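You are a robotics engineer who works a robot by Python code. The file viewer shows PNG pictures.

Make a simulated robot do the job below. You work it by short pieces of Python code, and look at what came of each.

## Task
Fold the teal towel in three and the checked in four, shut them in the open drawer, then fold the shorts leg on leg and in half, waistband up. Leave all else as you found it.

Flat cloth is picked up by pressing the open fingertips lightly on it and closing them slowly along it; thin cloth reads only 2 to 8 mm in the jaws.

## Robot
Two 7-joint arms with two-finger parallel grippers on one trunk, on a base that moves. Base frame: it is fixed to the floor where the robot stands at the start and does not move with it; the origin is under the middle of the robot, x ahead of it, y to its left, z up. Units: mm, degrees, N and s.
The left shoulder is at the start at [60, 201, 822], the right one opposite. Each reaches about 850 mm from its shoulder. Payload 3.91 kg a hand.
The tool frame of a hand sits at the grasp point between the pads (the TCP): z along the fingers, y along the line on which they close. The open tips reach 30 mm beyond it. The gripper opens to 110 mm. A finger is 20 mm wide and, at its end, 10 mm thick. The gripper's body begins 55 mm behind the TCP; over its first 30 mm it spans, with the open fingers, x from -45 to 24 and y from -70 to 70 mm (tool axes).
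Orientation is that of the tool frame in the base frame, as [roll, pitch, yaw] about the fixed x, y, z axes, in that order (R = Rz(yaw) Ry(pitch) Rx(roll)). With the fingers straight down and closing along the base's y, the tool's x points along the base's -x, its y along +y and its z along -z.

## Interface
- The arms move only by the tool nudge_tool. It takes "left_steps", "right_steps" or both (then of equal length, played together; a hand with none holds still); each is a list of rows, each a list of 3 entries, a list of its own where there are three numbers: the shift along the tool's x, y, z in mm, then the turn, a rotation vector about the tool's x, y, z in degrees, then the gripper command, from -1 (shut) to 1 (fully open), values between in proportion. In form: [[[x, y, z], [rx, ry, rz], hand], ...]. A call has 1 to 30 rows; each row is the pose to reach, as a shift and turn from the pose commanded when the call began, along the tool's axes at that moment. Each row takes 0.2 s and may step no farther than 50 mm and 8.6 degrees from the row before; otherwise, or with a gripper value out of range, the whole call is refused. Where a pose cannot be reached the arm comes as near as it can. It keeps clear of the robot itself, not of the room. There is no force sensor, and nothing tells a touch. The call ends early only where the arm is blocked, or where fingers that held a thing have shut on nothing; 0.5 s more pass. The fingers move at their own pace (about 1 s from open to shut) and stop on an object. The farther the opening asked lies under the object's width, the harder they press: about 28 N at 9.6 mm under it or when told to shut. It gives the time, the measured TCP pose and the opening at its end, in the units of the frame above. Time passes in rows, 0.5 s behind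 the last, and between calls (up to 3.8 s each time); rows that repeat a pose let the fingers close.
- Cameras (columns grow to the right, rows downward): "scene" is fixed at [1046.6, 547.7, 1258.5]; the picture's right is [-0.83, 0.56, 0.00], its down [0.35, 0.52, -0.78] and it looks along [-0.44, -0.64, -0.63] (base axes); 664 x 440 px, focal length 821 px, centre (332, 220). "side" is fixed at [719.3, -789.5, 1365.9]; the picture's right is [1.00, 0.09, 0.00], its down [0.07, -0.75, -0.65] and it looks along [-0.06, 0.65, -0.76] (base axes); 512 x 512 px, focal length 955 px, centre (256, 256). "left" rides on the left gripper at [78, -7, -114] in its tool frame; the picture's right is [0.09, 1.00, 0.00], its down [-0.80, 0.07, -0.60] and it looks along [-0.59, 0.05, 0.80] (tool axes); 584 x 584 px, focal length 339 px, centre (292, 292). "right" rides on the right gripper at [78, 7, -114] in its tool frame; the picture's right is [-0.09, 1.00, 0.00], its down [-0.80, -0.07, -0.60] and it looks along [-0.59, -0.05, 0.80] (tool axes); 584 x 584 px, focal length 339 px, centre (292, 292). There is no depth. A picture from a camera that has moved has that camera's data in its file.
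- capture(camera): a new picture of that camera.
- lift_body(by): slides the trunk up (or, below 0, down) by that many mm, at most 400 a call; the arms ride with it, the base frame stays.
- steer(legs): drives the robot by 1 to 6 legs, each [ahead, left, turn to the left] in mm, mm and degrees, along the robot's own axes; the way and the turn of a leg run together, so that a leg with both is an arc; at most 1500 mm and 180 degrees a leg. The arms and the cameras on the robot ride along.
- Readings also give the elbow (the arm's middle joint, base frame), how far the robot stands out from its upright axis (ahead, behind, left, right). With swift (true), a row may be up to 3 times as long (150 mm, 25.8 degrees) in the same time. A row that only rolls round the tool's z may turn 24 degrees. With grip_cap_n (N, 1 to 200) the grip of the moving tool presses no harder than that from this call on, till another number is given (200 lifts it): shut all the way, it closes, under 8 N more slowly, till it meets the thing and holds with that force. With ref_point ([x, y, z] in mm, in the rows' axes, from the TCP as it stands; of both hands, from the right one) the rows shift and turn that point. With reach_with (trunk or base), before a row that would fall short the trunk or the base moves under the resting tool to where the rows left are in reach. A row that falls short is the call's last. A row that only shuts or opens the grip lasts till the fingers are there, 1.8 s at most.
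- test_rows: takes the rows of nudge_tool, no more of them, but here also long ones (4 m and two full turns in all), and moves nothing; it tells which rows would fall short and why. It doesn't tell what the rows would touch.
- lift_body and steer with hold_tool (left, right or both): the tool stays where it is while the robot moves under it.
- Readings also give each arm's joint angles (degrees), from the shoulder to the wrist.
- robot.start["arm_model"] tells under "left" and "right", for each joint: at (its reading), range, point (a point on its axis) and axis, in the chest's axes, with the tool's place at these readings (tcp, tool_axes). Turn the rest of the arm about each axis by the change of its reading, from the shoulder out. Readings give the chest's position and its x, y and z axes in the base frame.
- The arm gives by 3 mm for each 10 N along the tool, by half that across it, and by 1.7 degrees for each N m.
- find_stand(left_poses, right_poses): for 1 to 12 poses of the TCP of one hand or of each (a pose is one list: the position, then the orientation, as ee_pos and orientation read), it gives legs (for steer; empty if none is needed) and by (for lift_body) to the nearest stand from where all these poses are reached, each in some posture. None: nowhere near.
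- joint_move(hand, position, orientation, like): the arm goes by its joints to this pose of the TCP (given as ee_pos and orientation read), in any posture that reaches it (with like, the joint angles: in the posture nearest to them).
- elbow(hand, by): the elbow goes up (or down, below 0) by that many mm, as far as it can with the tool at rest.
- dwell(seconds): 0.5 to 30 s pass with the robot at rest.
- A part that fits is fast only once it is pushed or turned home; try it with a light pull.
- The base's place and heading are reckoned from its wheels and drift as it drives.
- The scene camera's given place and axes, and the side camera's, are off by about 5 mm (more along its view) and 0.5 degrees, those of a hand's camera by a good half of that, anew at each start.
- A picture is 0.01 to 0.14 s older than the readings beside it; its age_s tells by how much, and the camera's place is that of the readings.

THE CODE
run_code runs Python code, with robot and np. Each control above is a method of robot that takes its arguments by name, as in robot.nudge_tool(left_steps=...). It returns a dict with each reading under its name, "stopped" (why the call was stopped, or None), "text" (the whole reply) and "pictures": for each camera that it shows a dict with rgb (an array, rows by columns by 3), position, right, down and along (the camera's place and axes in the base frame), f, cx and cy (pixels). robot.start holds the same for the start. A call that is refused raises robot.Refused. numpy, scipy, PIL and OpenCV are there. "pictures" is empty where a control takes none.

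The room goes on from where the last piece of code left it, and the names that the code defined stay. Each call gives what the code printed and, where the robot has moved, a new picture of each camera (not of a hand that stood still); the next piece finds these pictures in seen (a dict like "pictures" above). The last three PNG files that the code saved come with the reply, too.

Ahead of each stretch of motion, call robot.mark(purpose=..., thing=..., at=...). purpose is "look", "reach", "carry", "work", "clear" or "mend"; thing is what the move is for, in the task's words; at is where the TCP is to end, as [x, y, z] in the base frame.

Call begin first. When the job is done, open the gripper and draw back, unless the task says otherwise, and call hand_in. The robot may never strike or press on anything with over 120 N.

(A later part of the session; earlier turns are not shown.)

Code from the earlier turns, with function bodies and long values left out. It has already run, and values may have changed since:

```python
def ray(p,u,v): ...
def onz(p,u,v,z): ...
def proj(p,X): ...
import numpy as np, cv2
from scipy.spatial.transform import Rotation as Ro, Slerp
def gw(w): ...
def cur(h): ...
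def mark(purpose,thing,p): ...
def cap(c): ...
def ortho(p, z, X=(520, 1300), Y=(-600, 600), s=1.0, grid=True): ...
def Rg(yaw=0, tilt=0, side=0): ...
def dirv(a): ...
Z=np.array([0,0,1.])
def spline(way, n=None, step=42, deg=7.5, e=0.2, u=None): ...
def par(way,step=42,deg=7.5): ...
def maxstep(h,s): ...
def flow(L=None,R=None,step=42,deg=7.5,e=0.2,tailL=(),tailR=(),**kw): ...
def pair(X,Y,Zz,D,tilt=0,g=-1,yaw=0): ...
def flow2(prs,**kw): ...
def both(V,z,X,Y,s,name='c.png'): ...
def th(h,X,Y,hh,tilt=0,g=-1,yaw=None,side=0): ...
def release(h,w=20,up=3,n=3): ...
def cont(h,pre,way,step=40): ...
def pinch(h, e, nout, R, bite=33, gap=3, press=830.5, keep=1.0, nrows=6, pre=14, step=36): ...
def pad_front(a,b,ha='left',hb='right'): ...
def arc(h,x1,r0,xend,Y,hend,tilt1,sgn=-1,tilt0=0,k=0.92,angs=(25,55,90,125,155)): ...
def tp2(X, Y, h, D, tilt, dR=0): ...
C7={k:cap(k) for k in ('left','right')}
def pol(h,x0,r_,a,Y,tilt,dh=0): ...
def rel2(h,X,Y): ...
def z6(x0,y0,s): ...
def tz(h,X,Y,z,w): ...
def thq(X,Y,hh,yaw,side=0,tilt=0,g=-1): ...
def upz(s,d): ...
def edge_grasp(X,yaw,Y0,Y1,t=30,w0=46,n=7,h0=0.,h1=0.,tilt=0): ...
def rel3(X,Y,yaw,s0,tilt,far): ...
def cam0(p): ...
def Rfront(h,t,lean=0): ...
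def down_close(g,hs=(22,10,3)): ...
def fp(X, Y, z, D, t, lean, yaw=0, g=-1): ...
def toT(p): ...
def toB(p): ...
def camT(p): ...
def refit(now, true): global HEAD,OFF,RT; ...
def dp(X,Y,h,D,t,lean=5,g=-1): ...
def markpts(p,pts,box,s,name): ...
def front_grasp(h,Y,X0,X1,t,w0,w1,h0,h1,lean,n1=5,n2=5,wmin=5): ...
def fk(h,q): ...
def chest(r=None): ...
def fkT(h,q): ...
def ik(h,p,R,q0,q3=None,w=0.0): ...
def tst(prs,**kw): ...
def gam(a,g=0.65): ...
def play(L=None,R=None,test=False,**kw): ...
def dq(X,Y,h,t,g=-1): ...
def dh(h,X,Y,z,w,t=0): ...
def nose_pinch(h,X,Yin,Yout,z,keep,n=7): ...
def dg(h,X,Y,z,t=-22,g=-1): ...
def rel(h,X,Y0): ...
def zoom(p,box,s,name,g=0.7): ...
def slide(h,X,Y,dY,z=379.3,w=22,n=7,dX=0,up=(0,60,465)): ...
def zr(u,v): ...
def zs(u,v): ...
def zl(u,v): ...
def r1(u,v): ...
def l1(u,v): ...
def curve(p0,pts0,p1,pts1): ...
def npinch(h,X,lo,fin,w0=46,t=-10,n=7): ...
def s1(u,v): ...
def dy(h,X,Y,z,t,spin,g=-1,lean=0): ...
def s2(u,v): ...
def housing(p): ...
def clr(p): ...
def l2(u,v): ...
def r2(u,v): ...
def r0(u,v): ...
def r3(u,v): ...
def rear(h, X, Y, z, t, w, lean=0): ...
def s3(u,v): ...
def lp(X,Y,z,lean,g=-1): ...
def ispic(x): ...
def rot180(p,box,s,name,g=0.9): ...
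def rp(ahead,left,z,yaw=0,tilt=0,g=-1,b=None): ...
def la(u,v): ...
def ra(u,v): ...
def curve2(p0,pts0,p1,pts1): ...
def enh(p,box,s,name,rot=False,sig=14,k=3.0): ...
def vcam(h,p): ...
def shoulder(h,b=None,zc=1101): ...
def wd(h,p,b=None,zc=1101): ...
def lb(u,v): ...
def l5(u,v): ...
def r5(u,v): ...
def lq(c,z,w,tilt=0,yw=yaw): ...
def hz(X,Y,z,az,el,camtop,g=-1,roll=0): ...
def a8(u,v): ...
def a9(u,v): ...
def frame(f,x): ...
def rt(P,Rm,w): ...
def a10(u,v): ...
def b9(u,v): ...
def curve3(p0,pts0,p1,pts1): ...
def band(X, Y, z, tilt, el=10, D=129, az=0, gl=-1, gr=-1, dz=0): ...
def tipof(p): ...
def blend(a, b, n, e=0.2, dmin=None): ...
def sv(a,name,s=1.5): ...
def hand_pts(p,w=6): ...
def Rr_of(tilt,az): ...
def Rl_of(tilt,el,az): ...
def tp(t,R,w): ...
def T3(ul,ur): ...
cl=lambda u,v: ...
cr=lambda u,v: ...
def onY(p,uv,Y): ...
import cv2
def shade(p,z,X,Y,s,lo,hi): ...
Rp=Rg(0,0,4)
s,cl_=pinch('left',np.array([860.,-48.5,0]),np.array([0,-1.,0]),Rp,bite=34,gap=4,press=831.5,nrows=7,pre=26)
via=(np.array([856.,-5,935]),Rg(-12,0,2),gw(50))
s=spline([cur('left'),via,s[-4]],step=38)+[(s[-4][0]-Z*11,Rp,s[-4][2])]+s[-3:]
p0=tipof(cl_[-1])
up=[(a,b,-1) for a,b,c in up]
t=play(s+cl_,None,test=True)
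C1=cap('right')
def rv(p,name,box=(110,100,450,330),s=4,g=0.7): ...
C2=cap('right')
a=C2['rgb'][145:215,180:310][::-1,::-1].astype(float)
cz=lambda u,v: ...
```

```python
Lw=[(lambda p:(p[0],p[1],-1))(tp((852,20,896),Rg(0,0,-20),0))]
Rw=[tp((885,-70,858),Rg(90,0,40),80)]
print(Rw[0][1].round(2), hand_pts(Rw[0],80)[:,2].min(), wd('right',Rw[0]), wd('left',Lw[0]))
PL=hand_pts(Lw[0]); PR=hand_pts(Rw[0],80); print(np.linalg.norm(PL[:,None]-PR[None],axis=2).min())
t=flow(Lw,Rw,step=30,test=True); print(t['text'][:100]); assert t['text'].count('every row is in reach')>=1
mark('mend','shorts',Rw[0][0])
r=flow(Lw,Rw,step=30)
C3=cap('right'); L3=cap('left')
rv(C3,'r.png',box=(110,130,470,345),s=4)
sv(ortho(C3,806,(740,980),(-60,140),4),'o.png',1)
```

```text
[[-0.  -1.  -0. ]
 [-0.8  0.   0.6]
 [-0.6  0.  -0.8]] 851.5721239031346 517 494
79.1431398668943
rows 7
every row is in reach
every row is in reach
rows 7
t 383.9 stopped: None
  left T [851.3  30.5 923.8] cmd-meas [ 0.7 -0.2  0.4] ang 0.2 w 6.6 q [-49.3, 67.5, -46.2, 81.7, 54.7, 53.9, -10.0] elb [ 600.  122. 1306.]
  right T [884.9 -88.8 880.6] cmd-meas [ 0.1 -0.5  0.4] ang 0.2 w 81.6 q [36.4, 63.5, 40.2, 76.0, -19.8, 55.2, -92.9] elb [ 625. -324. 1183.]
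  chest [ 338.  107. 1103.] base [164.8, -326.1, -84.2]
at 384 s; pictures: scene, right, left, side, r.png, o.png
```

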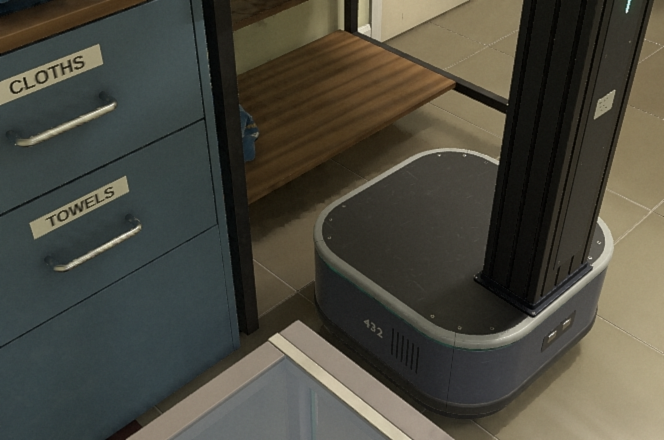

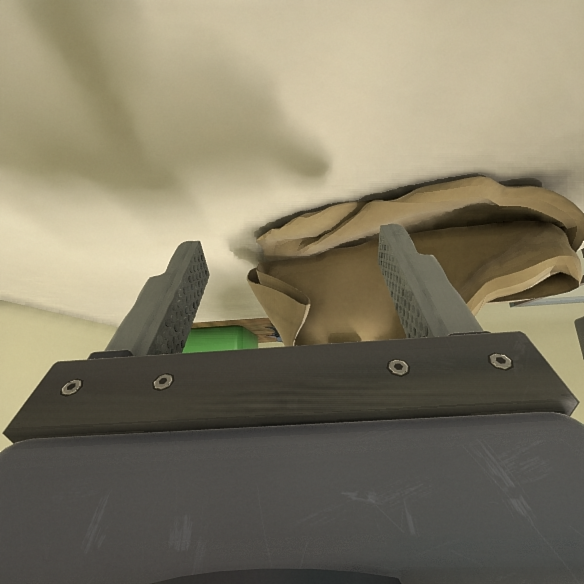

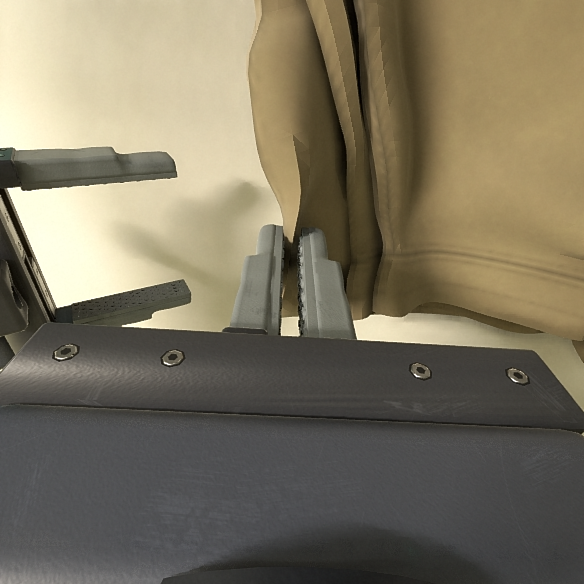

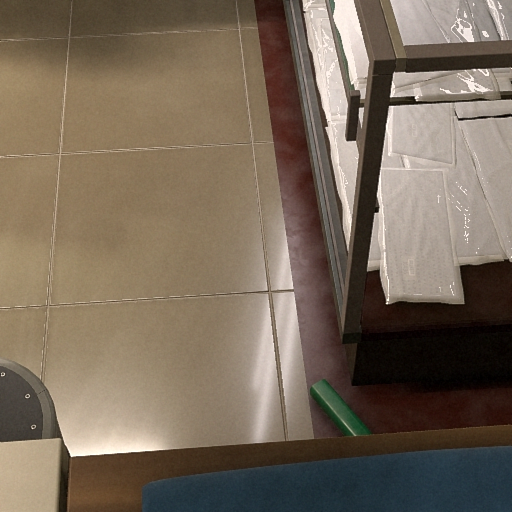

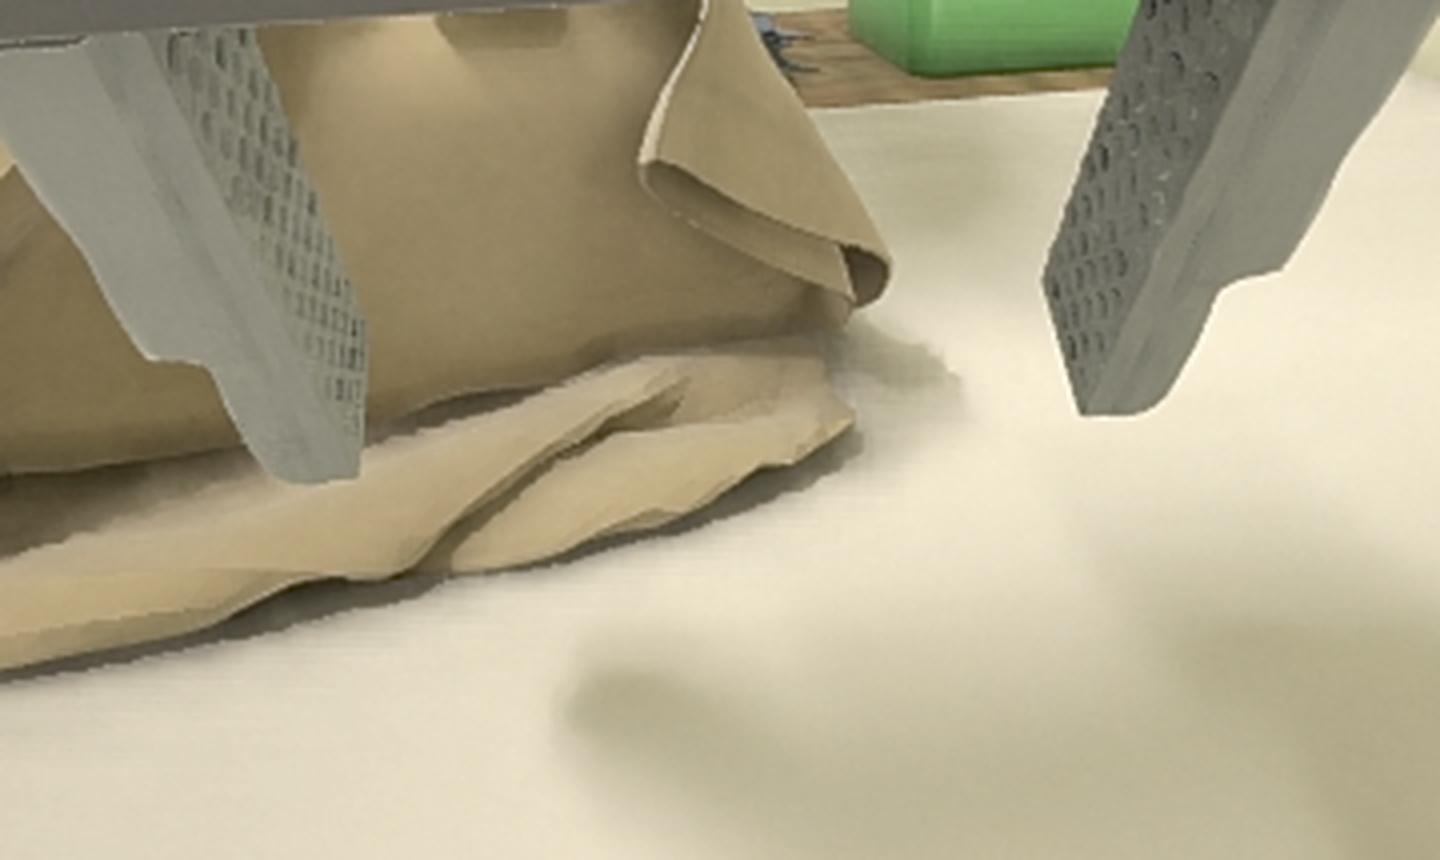

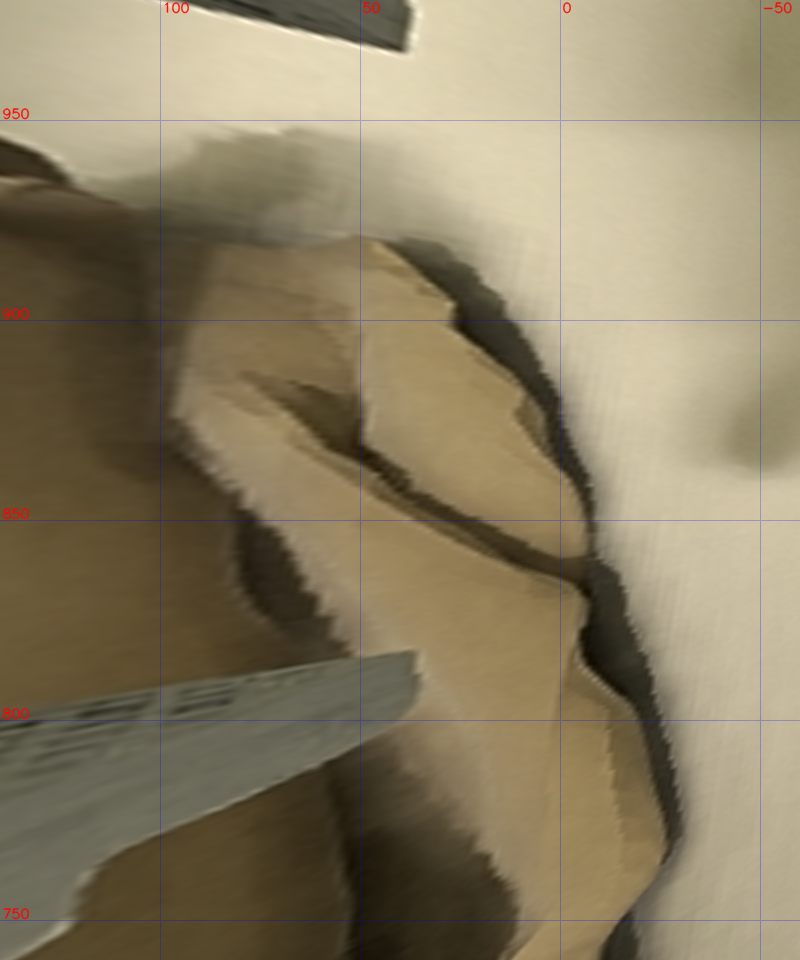

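```python
def T2(P,u1,Q,u2):
    o1,d1=ray(P,*u1);o2,d2=ray(Q,*u2)
    M=np.array([d1,-d2]).T; s=np.linalg.lstsq(M,o2-o1,rcond=None)[0]; p1=o1+s[0]*d1;p2=o2+s[1]*d2
    return ((p1+p2)/2).round(),round(float(np.linalg.norm(p1-p2)),1)
c2=lambda u,v:(309.5-u/11,214.5-v/11); c3=lambda u,v:(469.5-u/4,344.5-v/4)
for n,a,b in [('corner',(1245,355),(853,422)),('notch',(1075,455),(760,466)),('notch2',(905,515),(652,511)),('foot',(515,610),(440,565)),('dent',(285,615),(300,583)),('ridge',(720,370),(625,380)),('ridge2',(690,435),(545,470))]:
    print(n,T2(C2,c2(*a),C3,c3(*b)))
a=C3['rgb'][185:275,240:410][::-1,::-1].astype(float); sv(np.clip((255*(a/255)**0.7-60)*1.6,0,255),'r.png',9)
for z in (830,840,850,860): print(z,onz(C3,*c3(645,160),z).round(),onz(C3,*c3(885,280),z).round())
```

```text
corner (array([915.,  19., 817.]), 1.2)
notch (array([898.,  19., 809.]), 0.5)
notch2 (array([876.,   0., 811.]), 0.4)
foot (array([839.,  -6., 807.]), 0.9)
dent (array([818., -16., 811.]), 1.3)
ridge (array([873.,  77., 806.]), 1.6)
ridge2 (array([858.,   5., 818.]), 0.5)
830 [882. 222. 830.] [932.  66. 830.]
840 [881. 171. 840.] [926.  33. 840.]
850 [881. 121. 850.] [919.   1. 850.]
860 [880.  71. 860.] [913. -32. 860.]
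at 384 s; pictures: r.png
```

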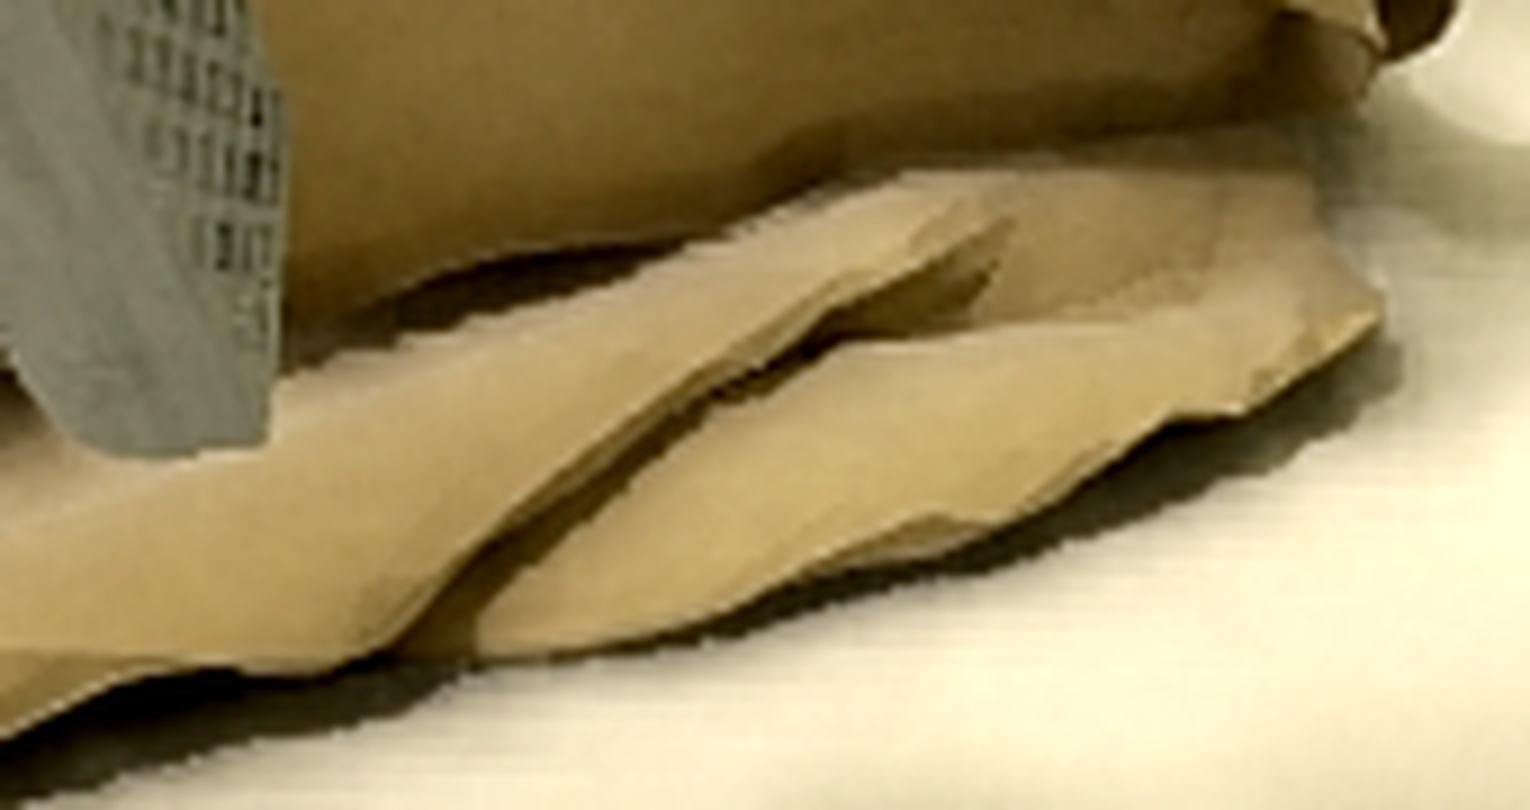

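```python
def Rz_(a): return Ro.from_euler('z',a,degrees=True).as_matrix()
RA=lambda az,side=40: Rz_(az)@Rg(90,0,side)
u=np.array([np.cos(np.radians(25)),np.sin(np.radians(25)),0])
c0=np.array([885.,29,807])
ap=spline([cur('right'),tp((892,-15,843),RA(16),42),tp((886,22,826),RA(25),38)],step=26)
ap+=[tp(c0+[0,-1,10],RA(25),38),tp(c0+[0,0,3],RA(25),38),tp(c0,RA(25),38),tp(c0+[0,0,-0.1],RA(25),38)]
cl2=[]
for i in range(1,8):
    wi=38*(1-i/7); cl2.append(tp(c0+u*0.4*(38-max(wi,6))/2+Z*0.05*(i%2),RA(25),wi))
c1=tipof(cl2[-1]); cl2+=[(cl2[-1][0]+Z*0.1,RA(25),-1),(cl2[-1][0],RA(25),-1)]
sh=lambda p:(p[0],p[1],-1)
pull=[sh(tp(c1+[1,-2,4],RA(24),0)),sh(tp(c1+[5,-11,8],RA(20),0)),sh(tp(c1+[11,-24,9],RA(15),0)),sh(tp(c1+[16,-37,8],RA(10),0)),sh(tp(c1+[19,-46,6],RA(6),0)),sh(tp(c1+[20,-50,4],RA(5),0))]
rows=ap+cl2+pull; print(len(rows),maxstep('right',rows),c1,min(hand_pts(p)[12:,2].min() for p in rows))
t=play(None,rows,test=True); print(t['text'][:100]); assert 'every row is in reach' in t['text'] and len(rows)<=30
mark('mend','shorts',pull[-1][0])
r=play(None,rows)
C4=cap('right'); L4=cap('left')
rv(C4,'r.png',box=(110,130,470,345),s=4)
sv(ortho(C4,808,(740,980),(-80,120),4),'o.png',1)
```

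```text
25 (np.float64(21.02494465522012), np.float64(5.693982355571246)) [890.8  31.7 807. ] 844.1088760233484
every row is in reach
every row is in reach
t 390.1 stopped: None
  left T [851.4  30.3 924.4] cmd-meas [ 0.6 -0.1 -0.2] ang 0.2 w 6.6 q [-49.4, 67.3, -46.3, 81.7, 54.5, 54.1, -9.8] elb [ 599.  123. 1305.]
  right T [911.9 -36.9 834.3] cmd-meas [ 0.6 -0.6 -0.3] ang 0.4 w 4.0 q [28.9, 74.2, 39.5, 65.3, -23.1, 57.2, -94.4] elb [ 667. -284. 1134.]
  chest [ 338.  107. 1101.] base [164.8, -326.1, -84.2]
at 392 s; pictures: scene, right, side, r.png, o.png
```

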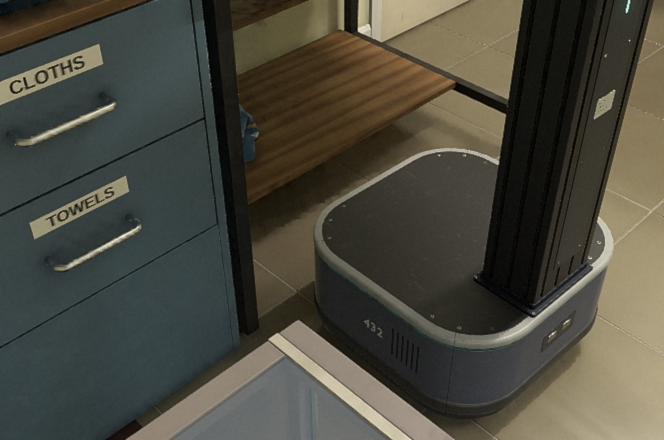

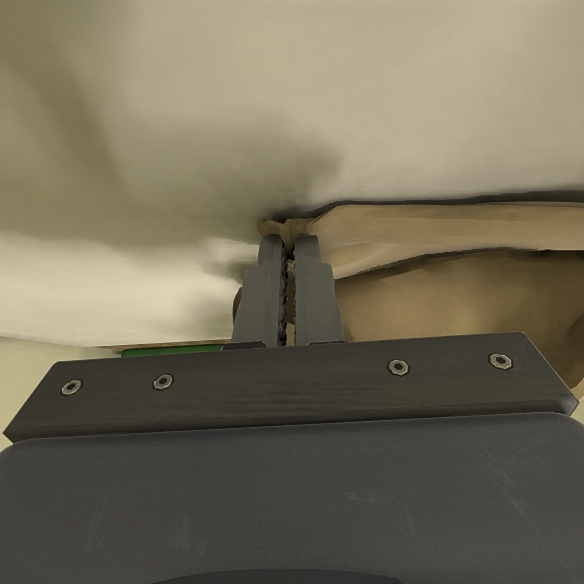

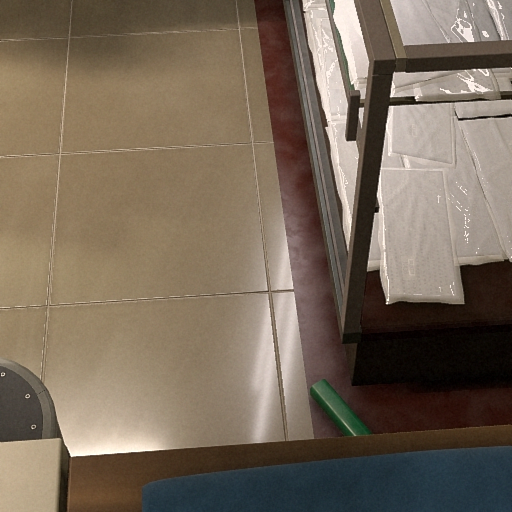

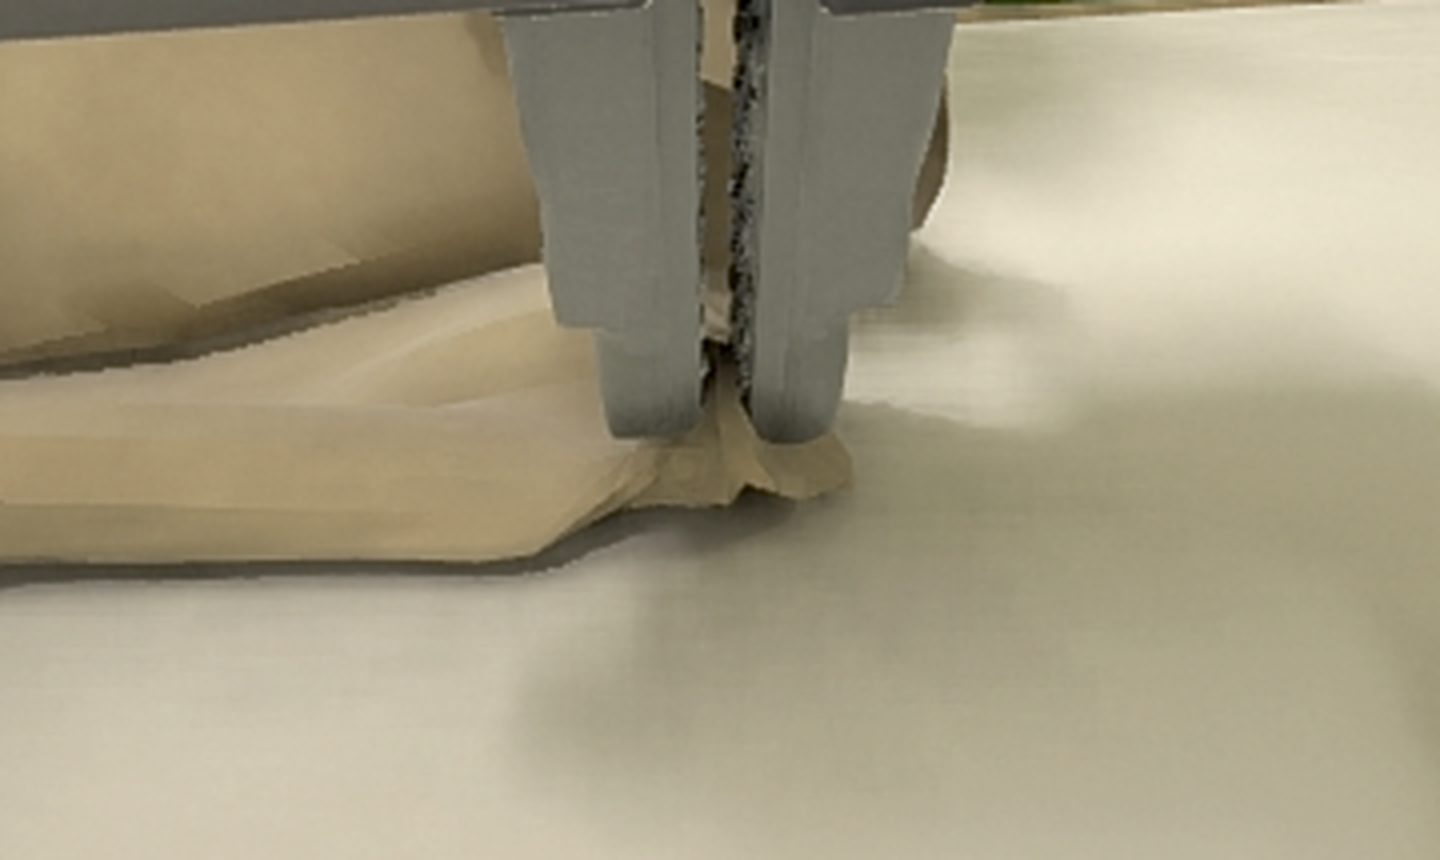

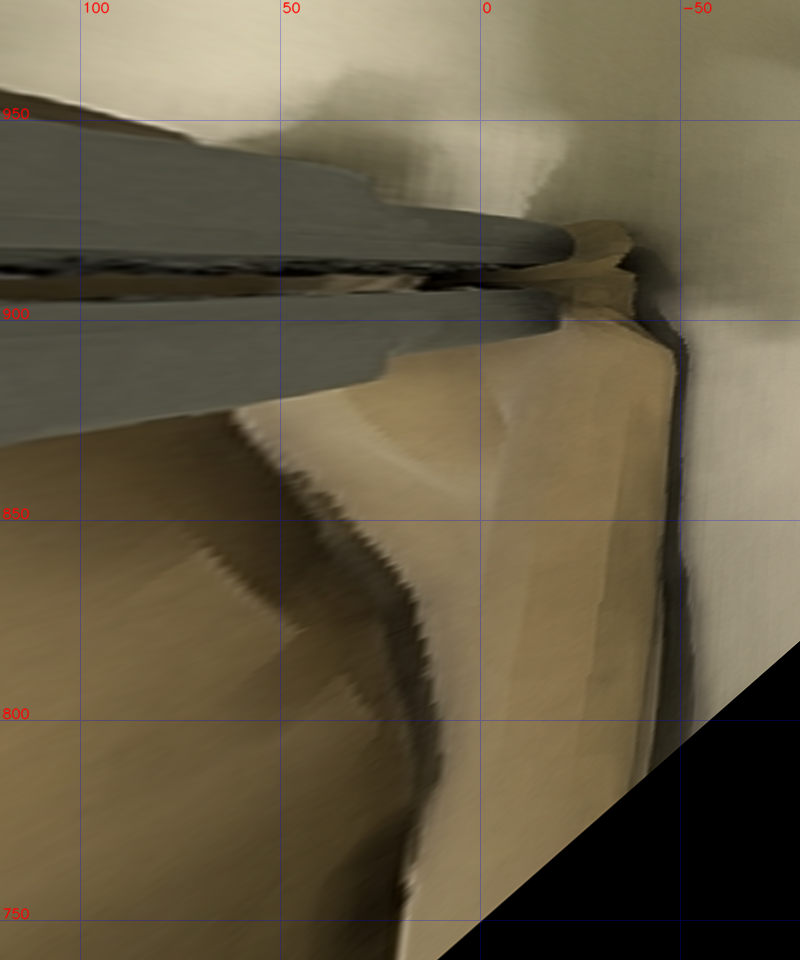

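```python
t0=tipof(cur('right')); u5=np.array([np.cos(np.radians(5)),np.sin(np.radians(5)),0])
rel=[tp(t0+u5*2,RA(5),12),tp(t0+u5*5,RA(5),20),tp(t0+u5*9,RA(5),28),tp(t0+u5*12+Z*1,RA(5),34),tp(t0+u5*14+Z*4,RA(5),36),tp(t0+u5*14+[0,-2,12],RA(5,42),38),
     tp((920,-28,838),RA(5,47),42),tp((908,-38,856),RA(5,53),46),tp((898,-44,868),RA(5,58),50),tp((895,-45,872),RA(5,60),50)]
print(maxstep('right',rel),[wd('right',p) for p in rel][-3:])
t=play(None,rel,test=True); assert 'every row is in reach' in t['text']
mark('mend','shorts',rel[-1][0])
r=play(None,rel)
C5=cap('right'); L5=cap('left')
rv(C5,'r.png',box=(110,90,490,345),s=3.6)
sv(ortho(C5,808,(740,980),(-80,120),4),'o.png',1)
```

```text
(np.float64(22.962055131535678), np.float64(5.999999999999996)) [562, 559, 558]
every row is in reach
t 399.1 stopped: None
  left T [851.5  30.5 924.3] cmd-meas [ 0.5 -0.3 -0.1] ang 0.2 w 6.6 q [-49.4, 67.3, -46.3, 81.7, 54.5, 54.1, -9.8] elb [ 599.  123. 1305.]
  right T [896.6 -70.1 886.7] cmd-meas [ 0.7 -0.8  0.3] ang 0.3 w 50.2 q [40.1, 75.7, 49.7, 63.7, -12.3, 69.1, -104.2] elb [ 631. -330. 1107.]
  chest [ 339.  107. 1101.] base [164.8, -326.1, -84.2]
at 399 s; pictures: scene, right, side, r.png, o.png
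```

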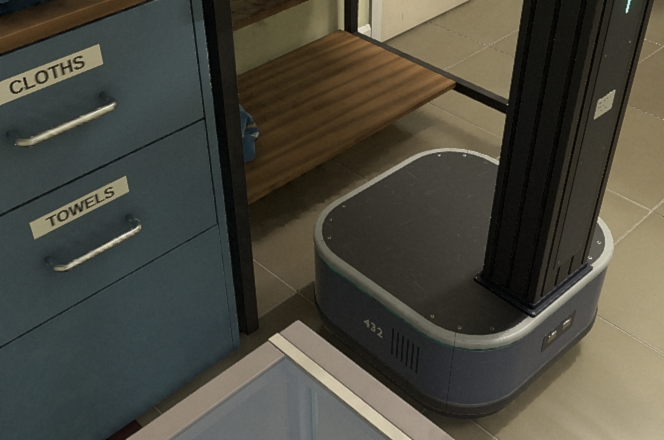

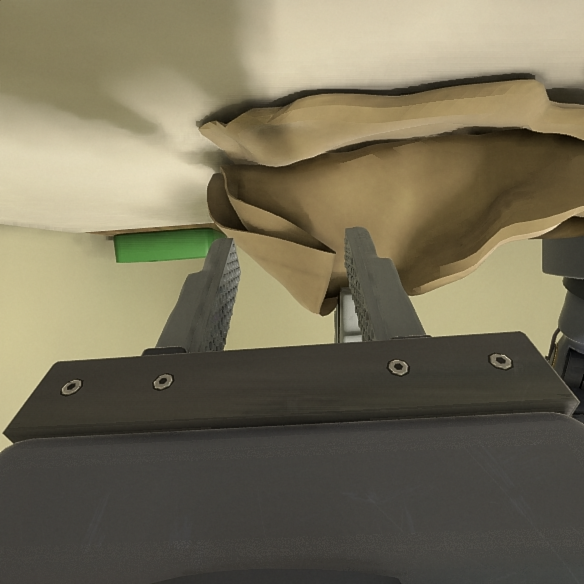

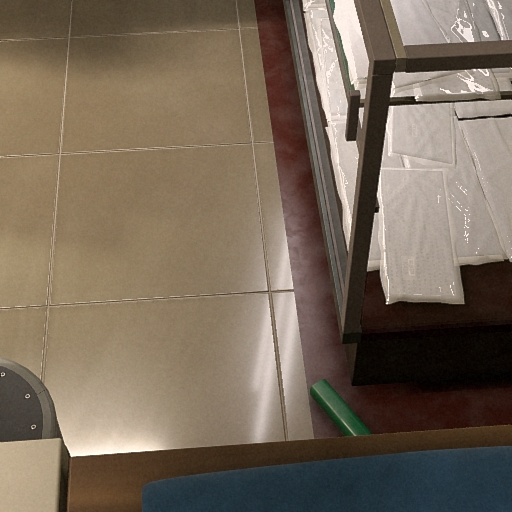

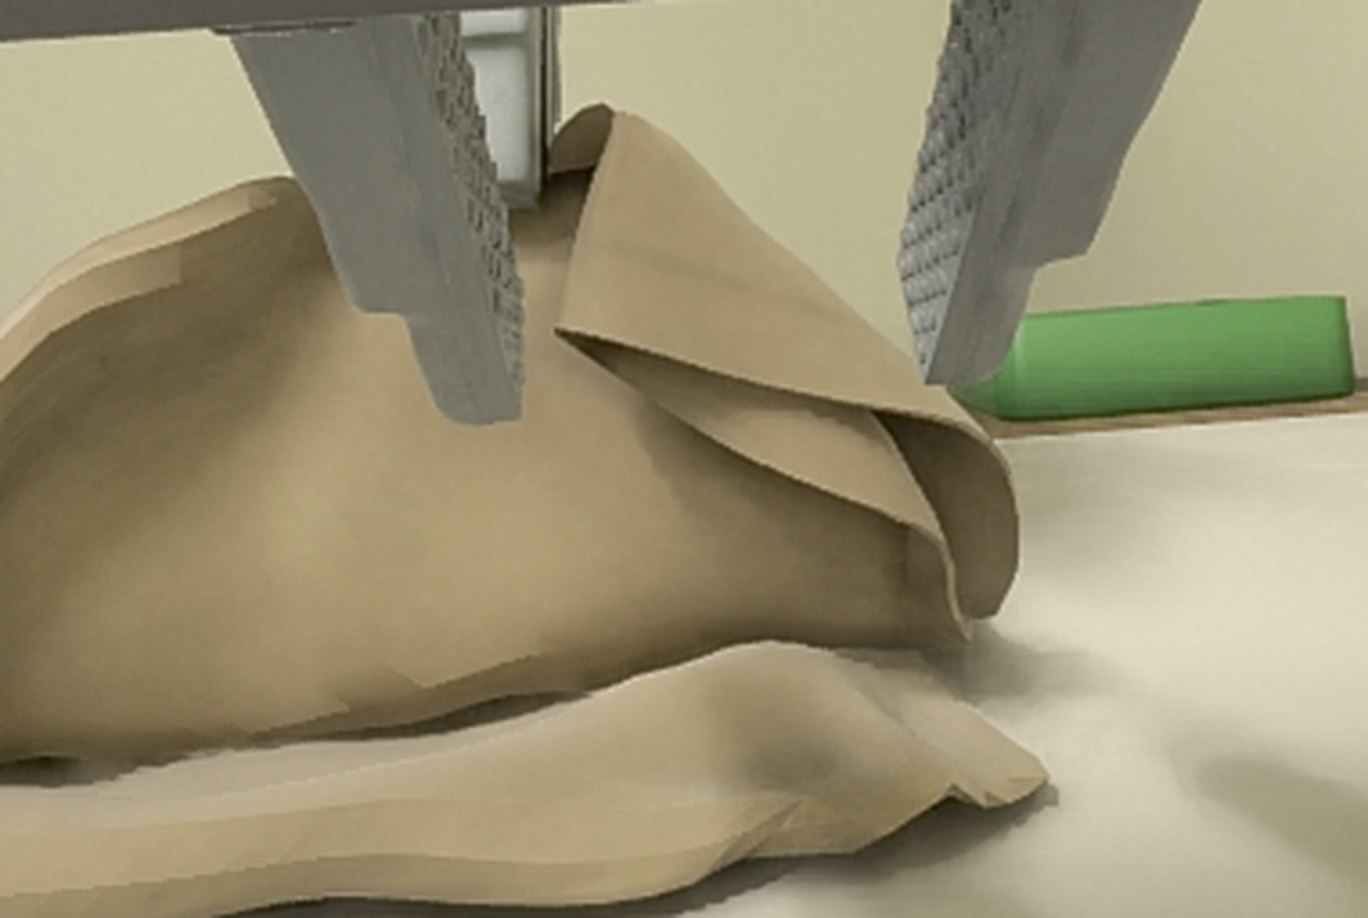

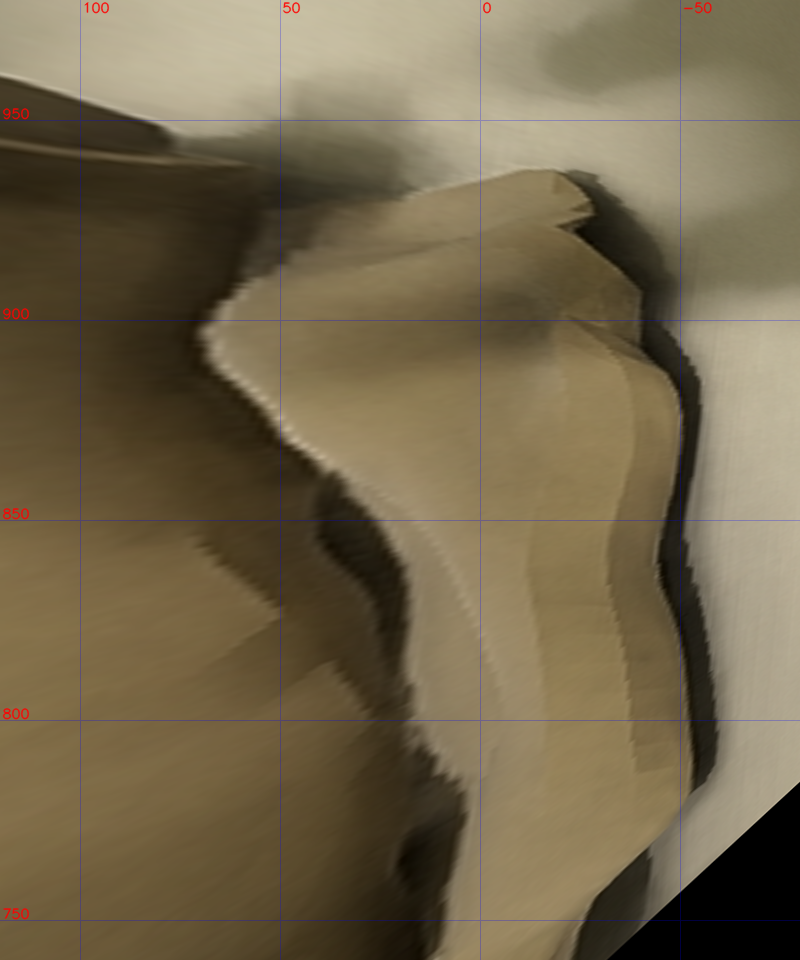

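```python
c5=lambda u,v:(489.5-u/3.6,344.5-v/3.6)
print(C3['position'],C5['position'],C4['position'])
for n,a,b in [('corner',(652,161),(556,330)),('corner b',(642,166),(556,330)),('hem cross',(843,246),(875,408)),('inner hem',(855,300),(935,535)),('outer far',(889,272),(1015,490)),('bottom',(850,318),(968,637))]:
    print(n,T2(C3,c3(*a),C5,c5(*b)))
for Y in (-20,-10,0,10,20): print(Y,onY(C5,c5(556,330),Y),onY(C5,c5(612,115),Y),onY(C5,c5(750,380),Y))
print('left tip',tipof(cur('left')))
def draw(p,pts,name,s=2):
    im=cv2.resize(np.ascontiguousarray(p['rgb']),None,fx=s,fy=s,interpolation=cv2.INTER_CUBIC)
    for q in pts:
        u_,v_=proj(p,np.array(q,float)); cv2.circle(im,(int(u_*s),int(v_*s)),3,(255,0,0),-1)
    sv(im[:700],name,1)
draw(L5,[onY(C5,c5(556,330),Y) for Y in (-30,-20,-10,0,10,20)],'l.png')
```

```text
[ 877.  -221.9  918.1] [ 900.7 -207.6  876.3] [ 915.6 -170.1  870.7]
corner (array([877., -46., 880.]), 8.0)
corner b (array([876., -44., 880.]), 6.6)
hem cross (array([914.,  -9., 861.]), 7.7)
inner hem (array([930.,  67., 827.]), 10.4)
outer far (array([936.,  30., 842.]), 20.1)
bottom (array([966., 286., 749.]), 12.7)
-20 [869. -20. 878.] [880. -20. 910.] [899. -20. 868.]
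-10 [868. -10. 878.] [879. -10. 912.] [898. -10. 868.]
0 [866.   0. 878.] [878.   0. 914.] [898.   0. 867.]
10 [864.  10. 878.] [877.  10. 916.] [898.  10. 867.]
20 [863.  20. 878.] [876.  20. 918.] [898.  20. 866.]
left tip [852.  20. 896.]
at 399 s; pictures: l.png
```

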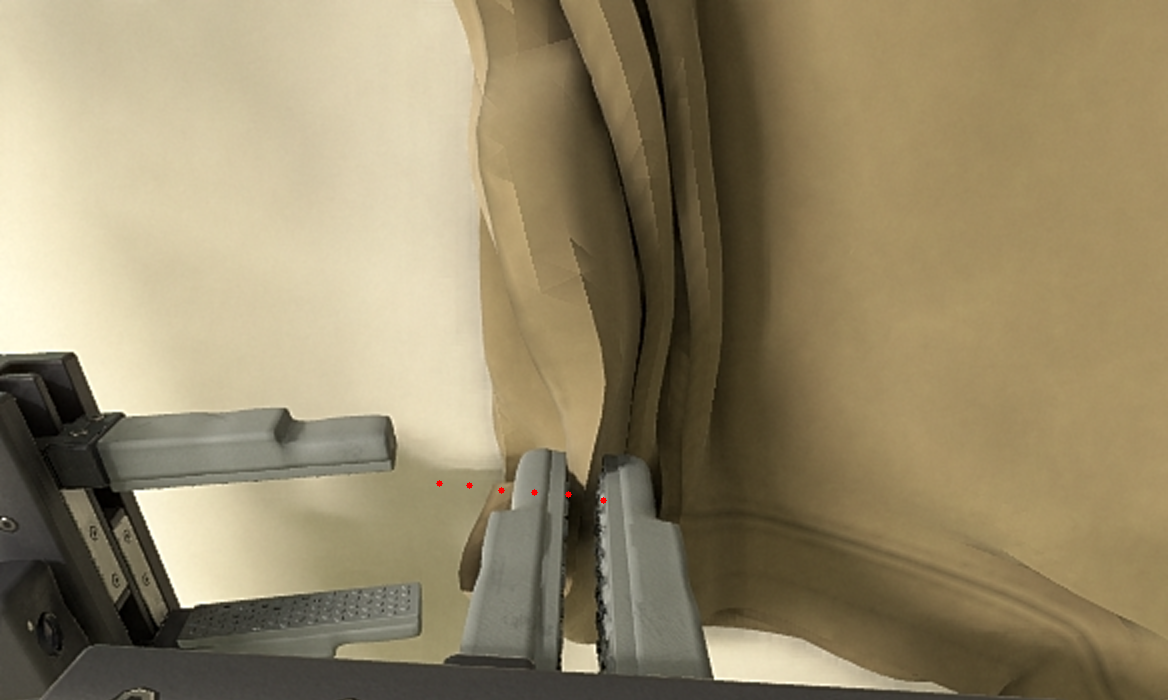

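```python
RB=lambda az,side,roll=0: Rz_(az)@Rg(90,0,side)@Rz_(roll)
ap=spline([cur('right'),tp((868,-36,882),RB(-20,60),36),tp((880,-3,877),RB(-30,60),34)],step=16,deg=7.5)
uu=np.array([np.cos(np.radians(-30)),np.sin(np.radians(-30)),0]); g0=np.array([880.,-3,877])
cl3=[tp(g0+uu*0.5*(34-w)/2+[0,-0.3*k,0],RB(-30,60),w) for k,w in enumerate((26,18,10,4))]
cl3+=[sh(tp(tipof(cl3[-1])+[0,-0.1,0],RB(-30,60),0)),sh(tp(tipof(cl3[-1])+[0,-0.2,0],RB(-30,60),0))]
rows=ap+cl3; print(len(rows),maxstep('right',rows),min(hand_pts(p)[:,2].min() for p in rows))
t=play(None,rows,test=True); print(t['text'][:100]); assert 'every row is in reach' in t['text']
mark('mend','shorts',rows[-1][0])
r=play(None,rows)
C6=cap('right'); L6=cap('left')
rv(C6,'r.png',box=(110,90,490,345),s=3.6); sv(L6['rgb'][:350],'l.png',2)
```

```text
14 (np.float64(15.491999713174037), np.float64(6.553448465927187)) 851.8953849987291
every row is in reach
every row is in reach
t 401.9 stopped: None
  left T [851.4  30.3 924.3] cmd-meas [ 0.6 -0.1 -0.1] ang 0.2 w 6.6 q [-49.4, 67.3, -46.3, 81.6, 54.5, 54.2, -9.8] elb [ 599.  123. 1305.]
  right T [872.6 -29.9 892.2] cmd-meas [ 0.9 -0.4 -0.2] ang 0.3 w 2.6 q [49.6, 66.8, 49.2, 100.6, -5.9, 14.7, -90.0] elb [ 581. -370. 1145.]
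  chest [ 338.  107. 1101.] base [164.8, -326.1, -84.2]
at 402 s; pictures: scene, right, side, r.png, l.png
```

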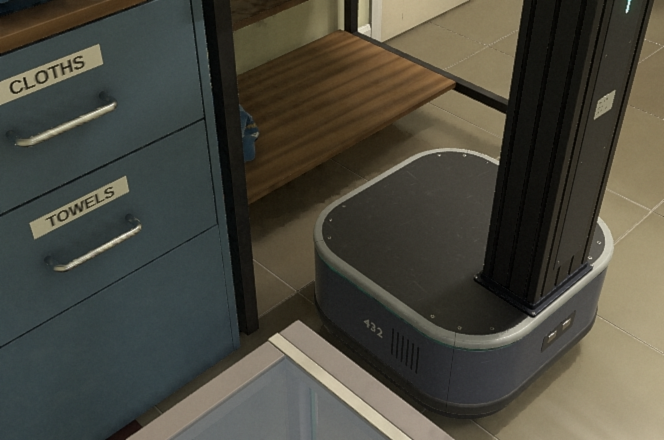

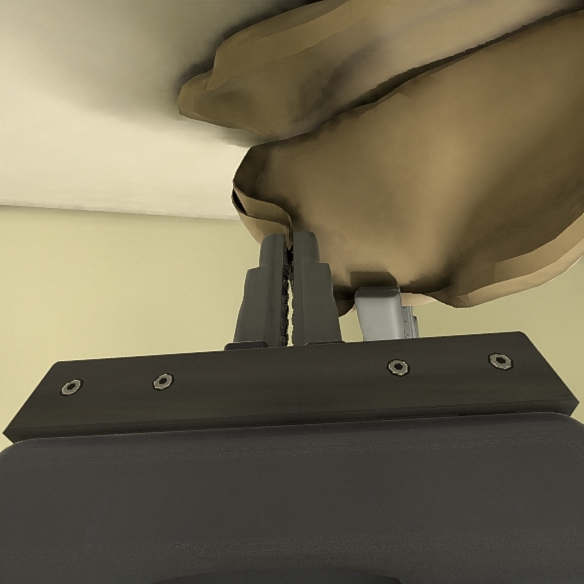

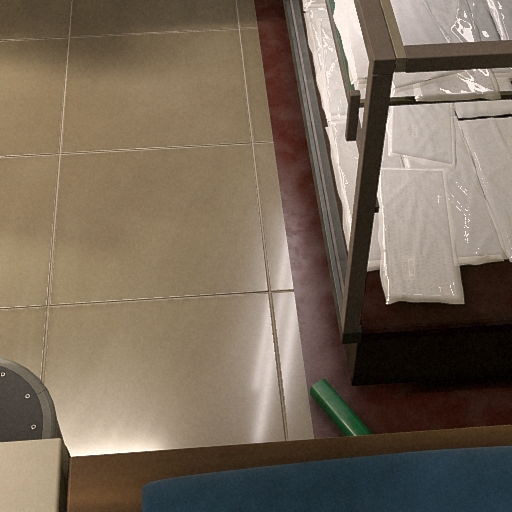

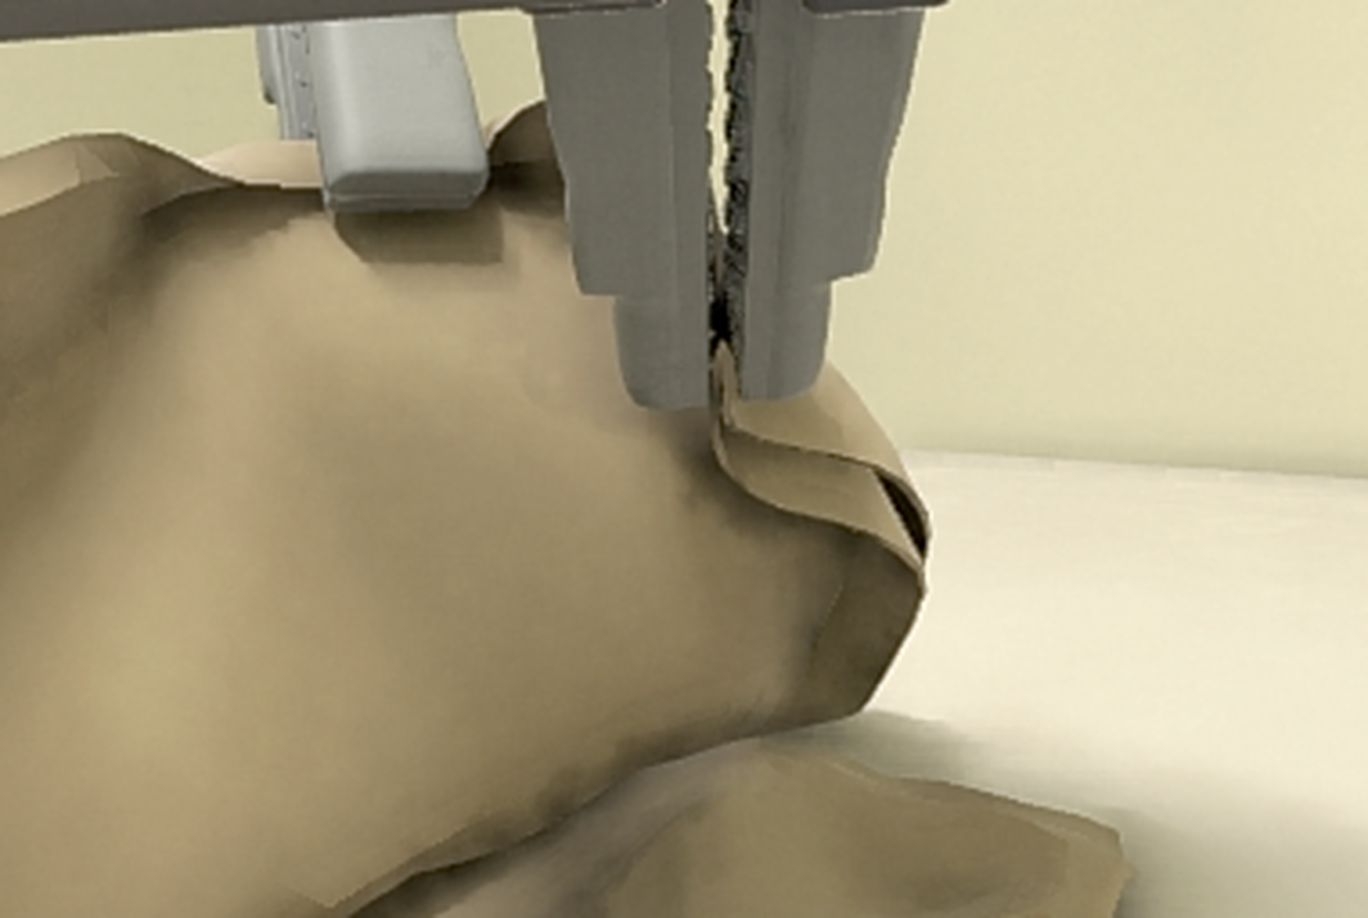

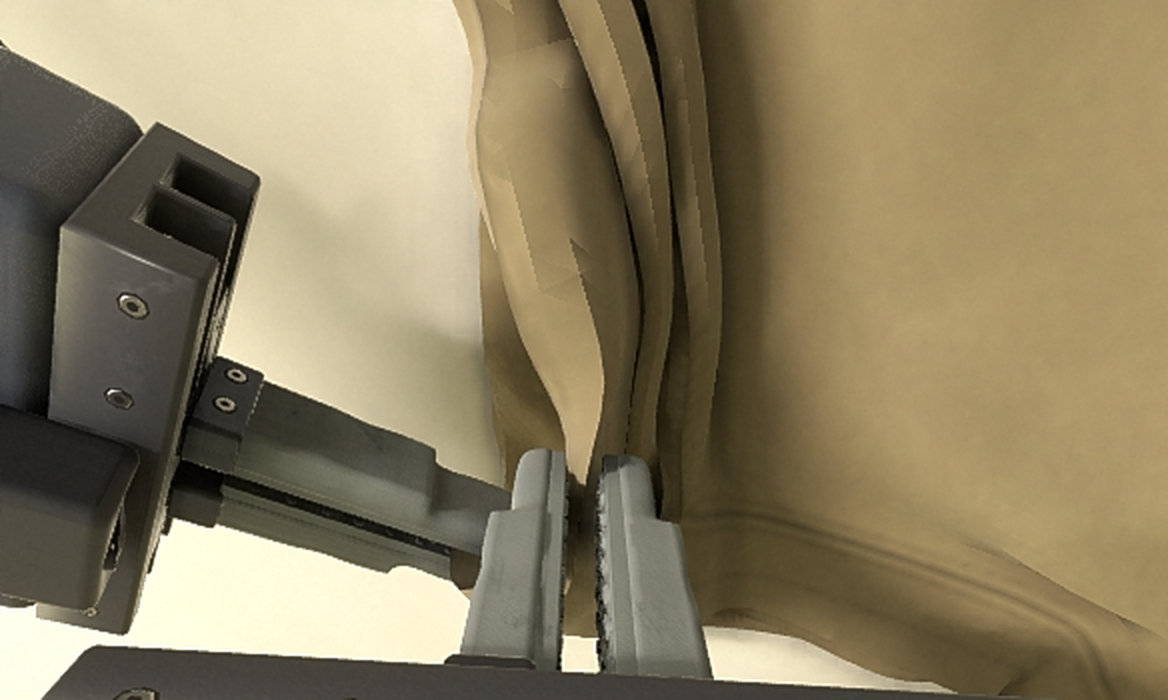

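```python
from scipy.spatial import cKDTree
def cloud(p,w=6):
    g=lambda xs,ys,zs:np.array(np.meshgrid(xs,ys,zs)).reshape(3,-1).T
    L_=np.linspace
    P=np.vstack([g(L_(-45,24,9),L_(-64,64,15),L_(-55,-110,7)),g(L_(-40,40,9),L_(-40,40,9),L_(-110,-230,9)),g(L_(60,103,5),L_(-25,25,5),L_(-100,-145,5)),
       g(L_(-10,10,3),np.r_[L_(-w/2-11,-w/2,3),L_(w/2,w/2+11,3)],L_(-55,30,10))])
    return p[0]+P@p[1].T
Lw=[sh(tp((854,12,884),Rg(0,0,-17),0)),sh(tp((857,-2,858),Rg(0,0,-13),0)),sh(tp((860,-15,826),Rg(0,0,-8),0))]
Rw=[sh(tp((900,-14,872),RB(-18,58,-10),0)),sh(tp((915,-24,855),RB(-6,54,-26),0)),sh(tp((921,-30,828),RB(4,48,-44),0))]
for a,b in zip([cur('left')]+Lw,[cur('right')]+Rw):
    print(cKDTree(cloud(a)).query(cloud(b))[0].min().round(),cloud(b)[:,2].min().round(),wd('right',b),wd('left',a),b[1][:,0].round(2),np.linalg.norm(tipof(a)+[0,0,8]-tipof(b)).round())
t=flow(Lw,Rw,step=18,test=True); print(t['text'][:100])
```

```text
18.0 853.0 421 494 [-0.2 -0.4 -0.9] 52.0
24.0 851.0 475 505 [ 0.  -0.6 -0.8] 56.0
22.0 843.0 532 521 [ 0.4 -0.6 -0.7] 63.0
2.0 815.0 568 543 [ 0.7 -0.4 -0.5] 63.0
rows 13
every row is in reach
every row is in reach
at 402 s; pictures: scene, side
```

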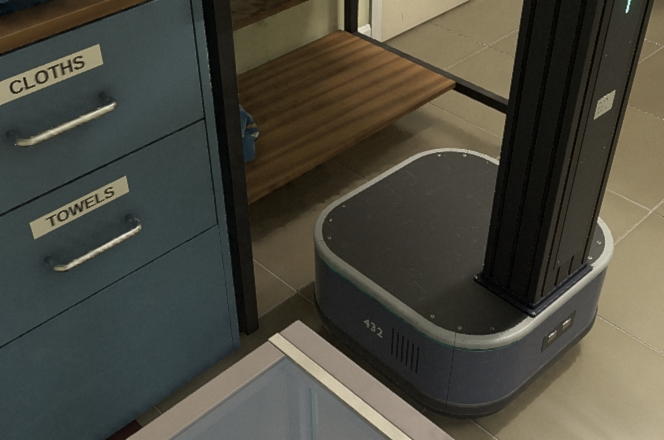

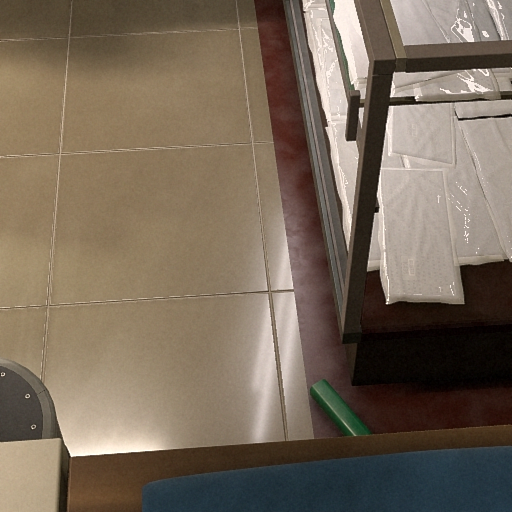

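```python
Lw=[sh(tp((854,12,884),Rg(0,2,-18),0)),sh(tp((857,-2,858),Rg(0,7,-16),0)),sh(tp((860,-13,834),Rg(0,12,-14),0))]
Rw=[sh(tp((900,-14,872),RB(-18,58,-10),0)),sh(tp((914,-24,855),RB(-5,55,-24),0)),sh(tp((920,-29,838),RB(7,52,-38),0))]
for a,b in zip(Lw,Rw):
    print(cKDTree(cloud(a,30)).query(cloud(b))[0].min().round(),cloud(b)[:,2].min().round(),wd('right',b),wd('left',a))
t=flow(Lw,Rw,step=18,test=True); print(t['text'][:100]); assert t['text'].count('every row is in reach')>=2
mark('mend','shorts',Rw[-1][0])
r=flow(Lw,Rw,step=18)
C7=cap('right'); L7=cap('left')
sv(C7['rgb'][:350],'r.png',2); sv(L7['rgb'][:350],'l.png',2)
```

```text
20.0 851.0 475 495
30.0 843.0 536 491
32.0 825.0 580 488
rows 12
every row is in reach
every row is in reach
Traceback (most recent call last):
  File "code189", line 5, in <module>
    t=flow(Lw,Rw,step=18,test=True); print(t['text'][:100]); assert t['text'].count('every row is in reach')>=2
                                                                    ^^^^^^^^^^^^^^^^^^^^^^^^^^^^^^^^^^^^^^^^^^^
AssertionError
at 402 s; pictures: scene, side
```

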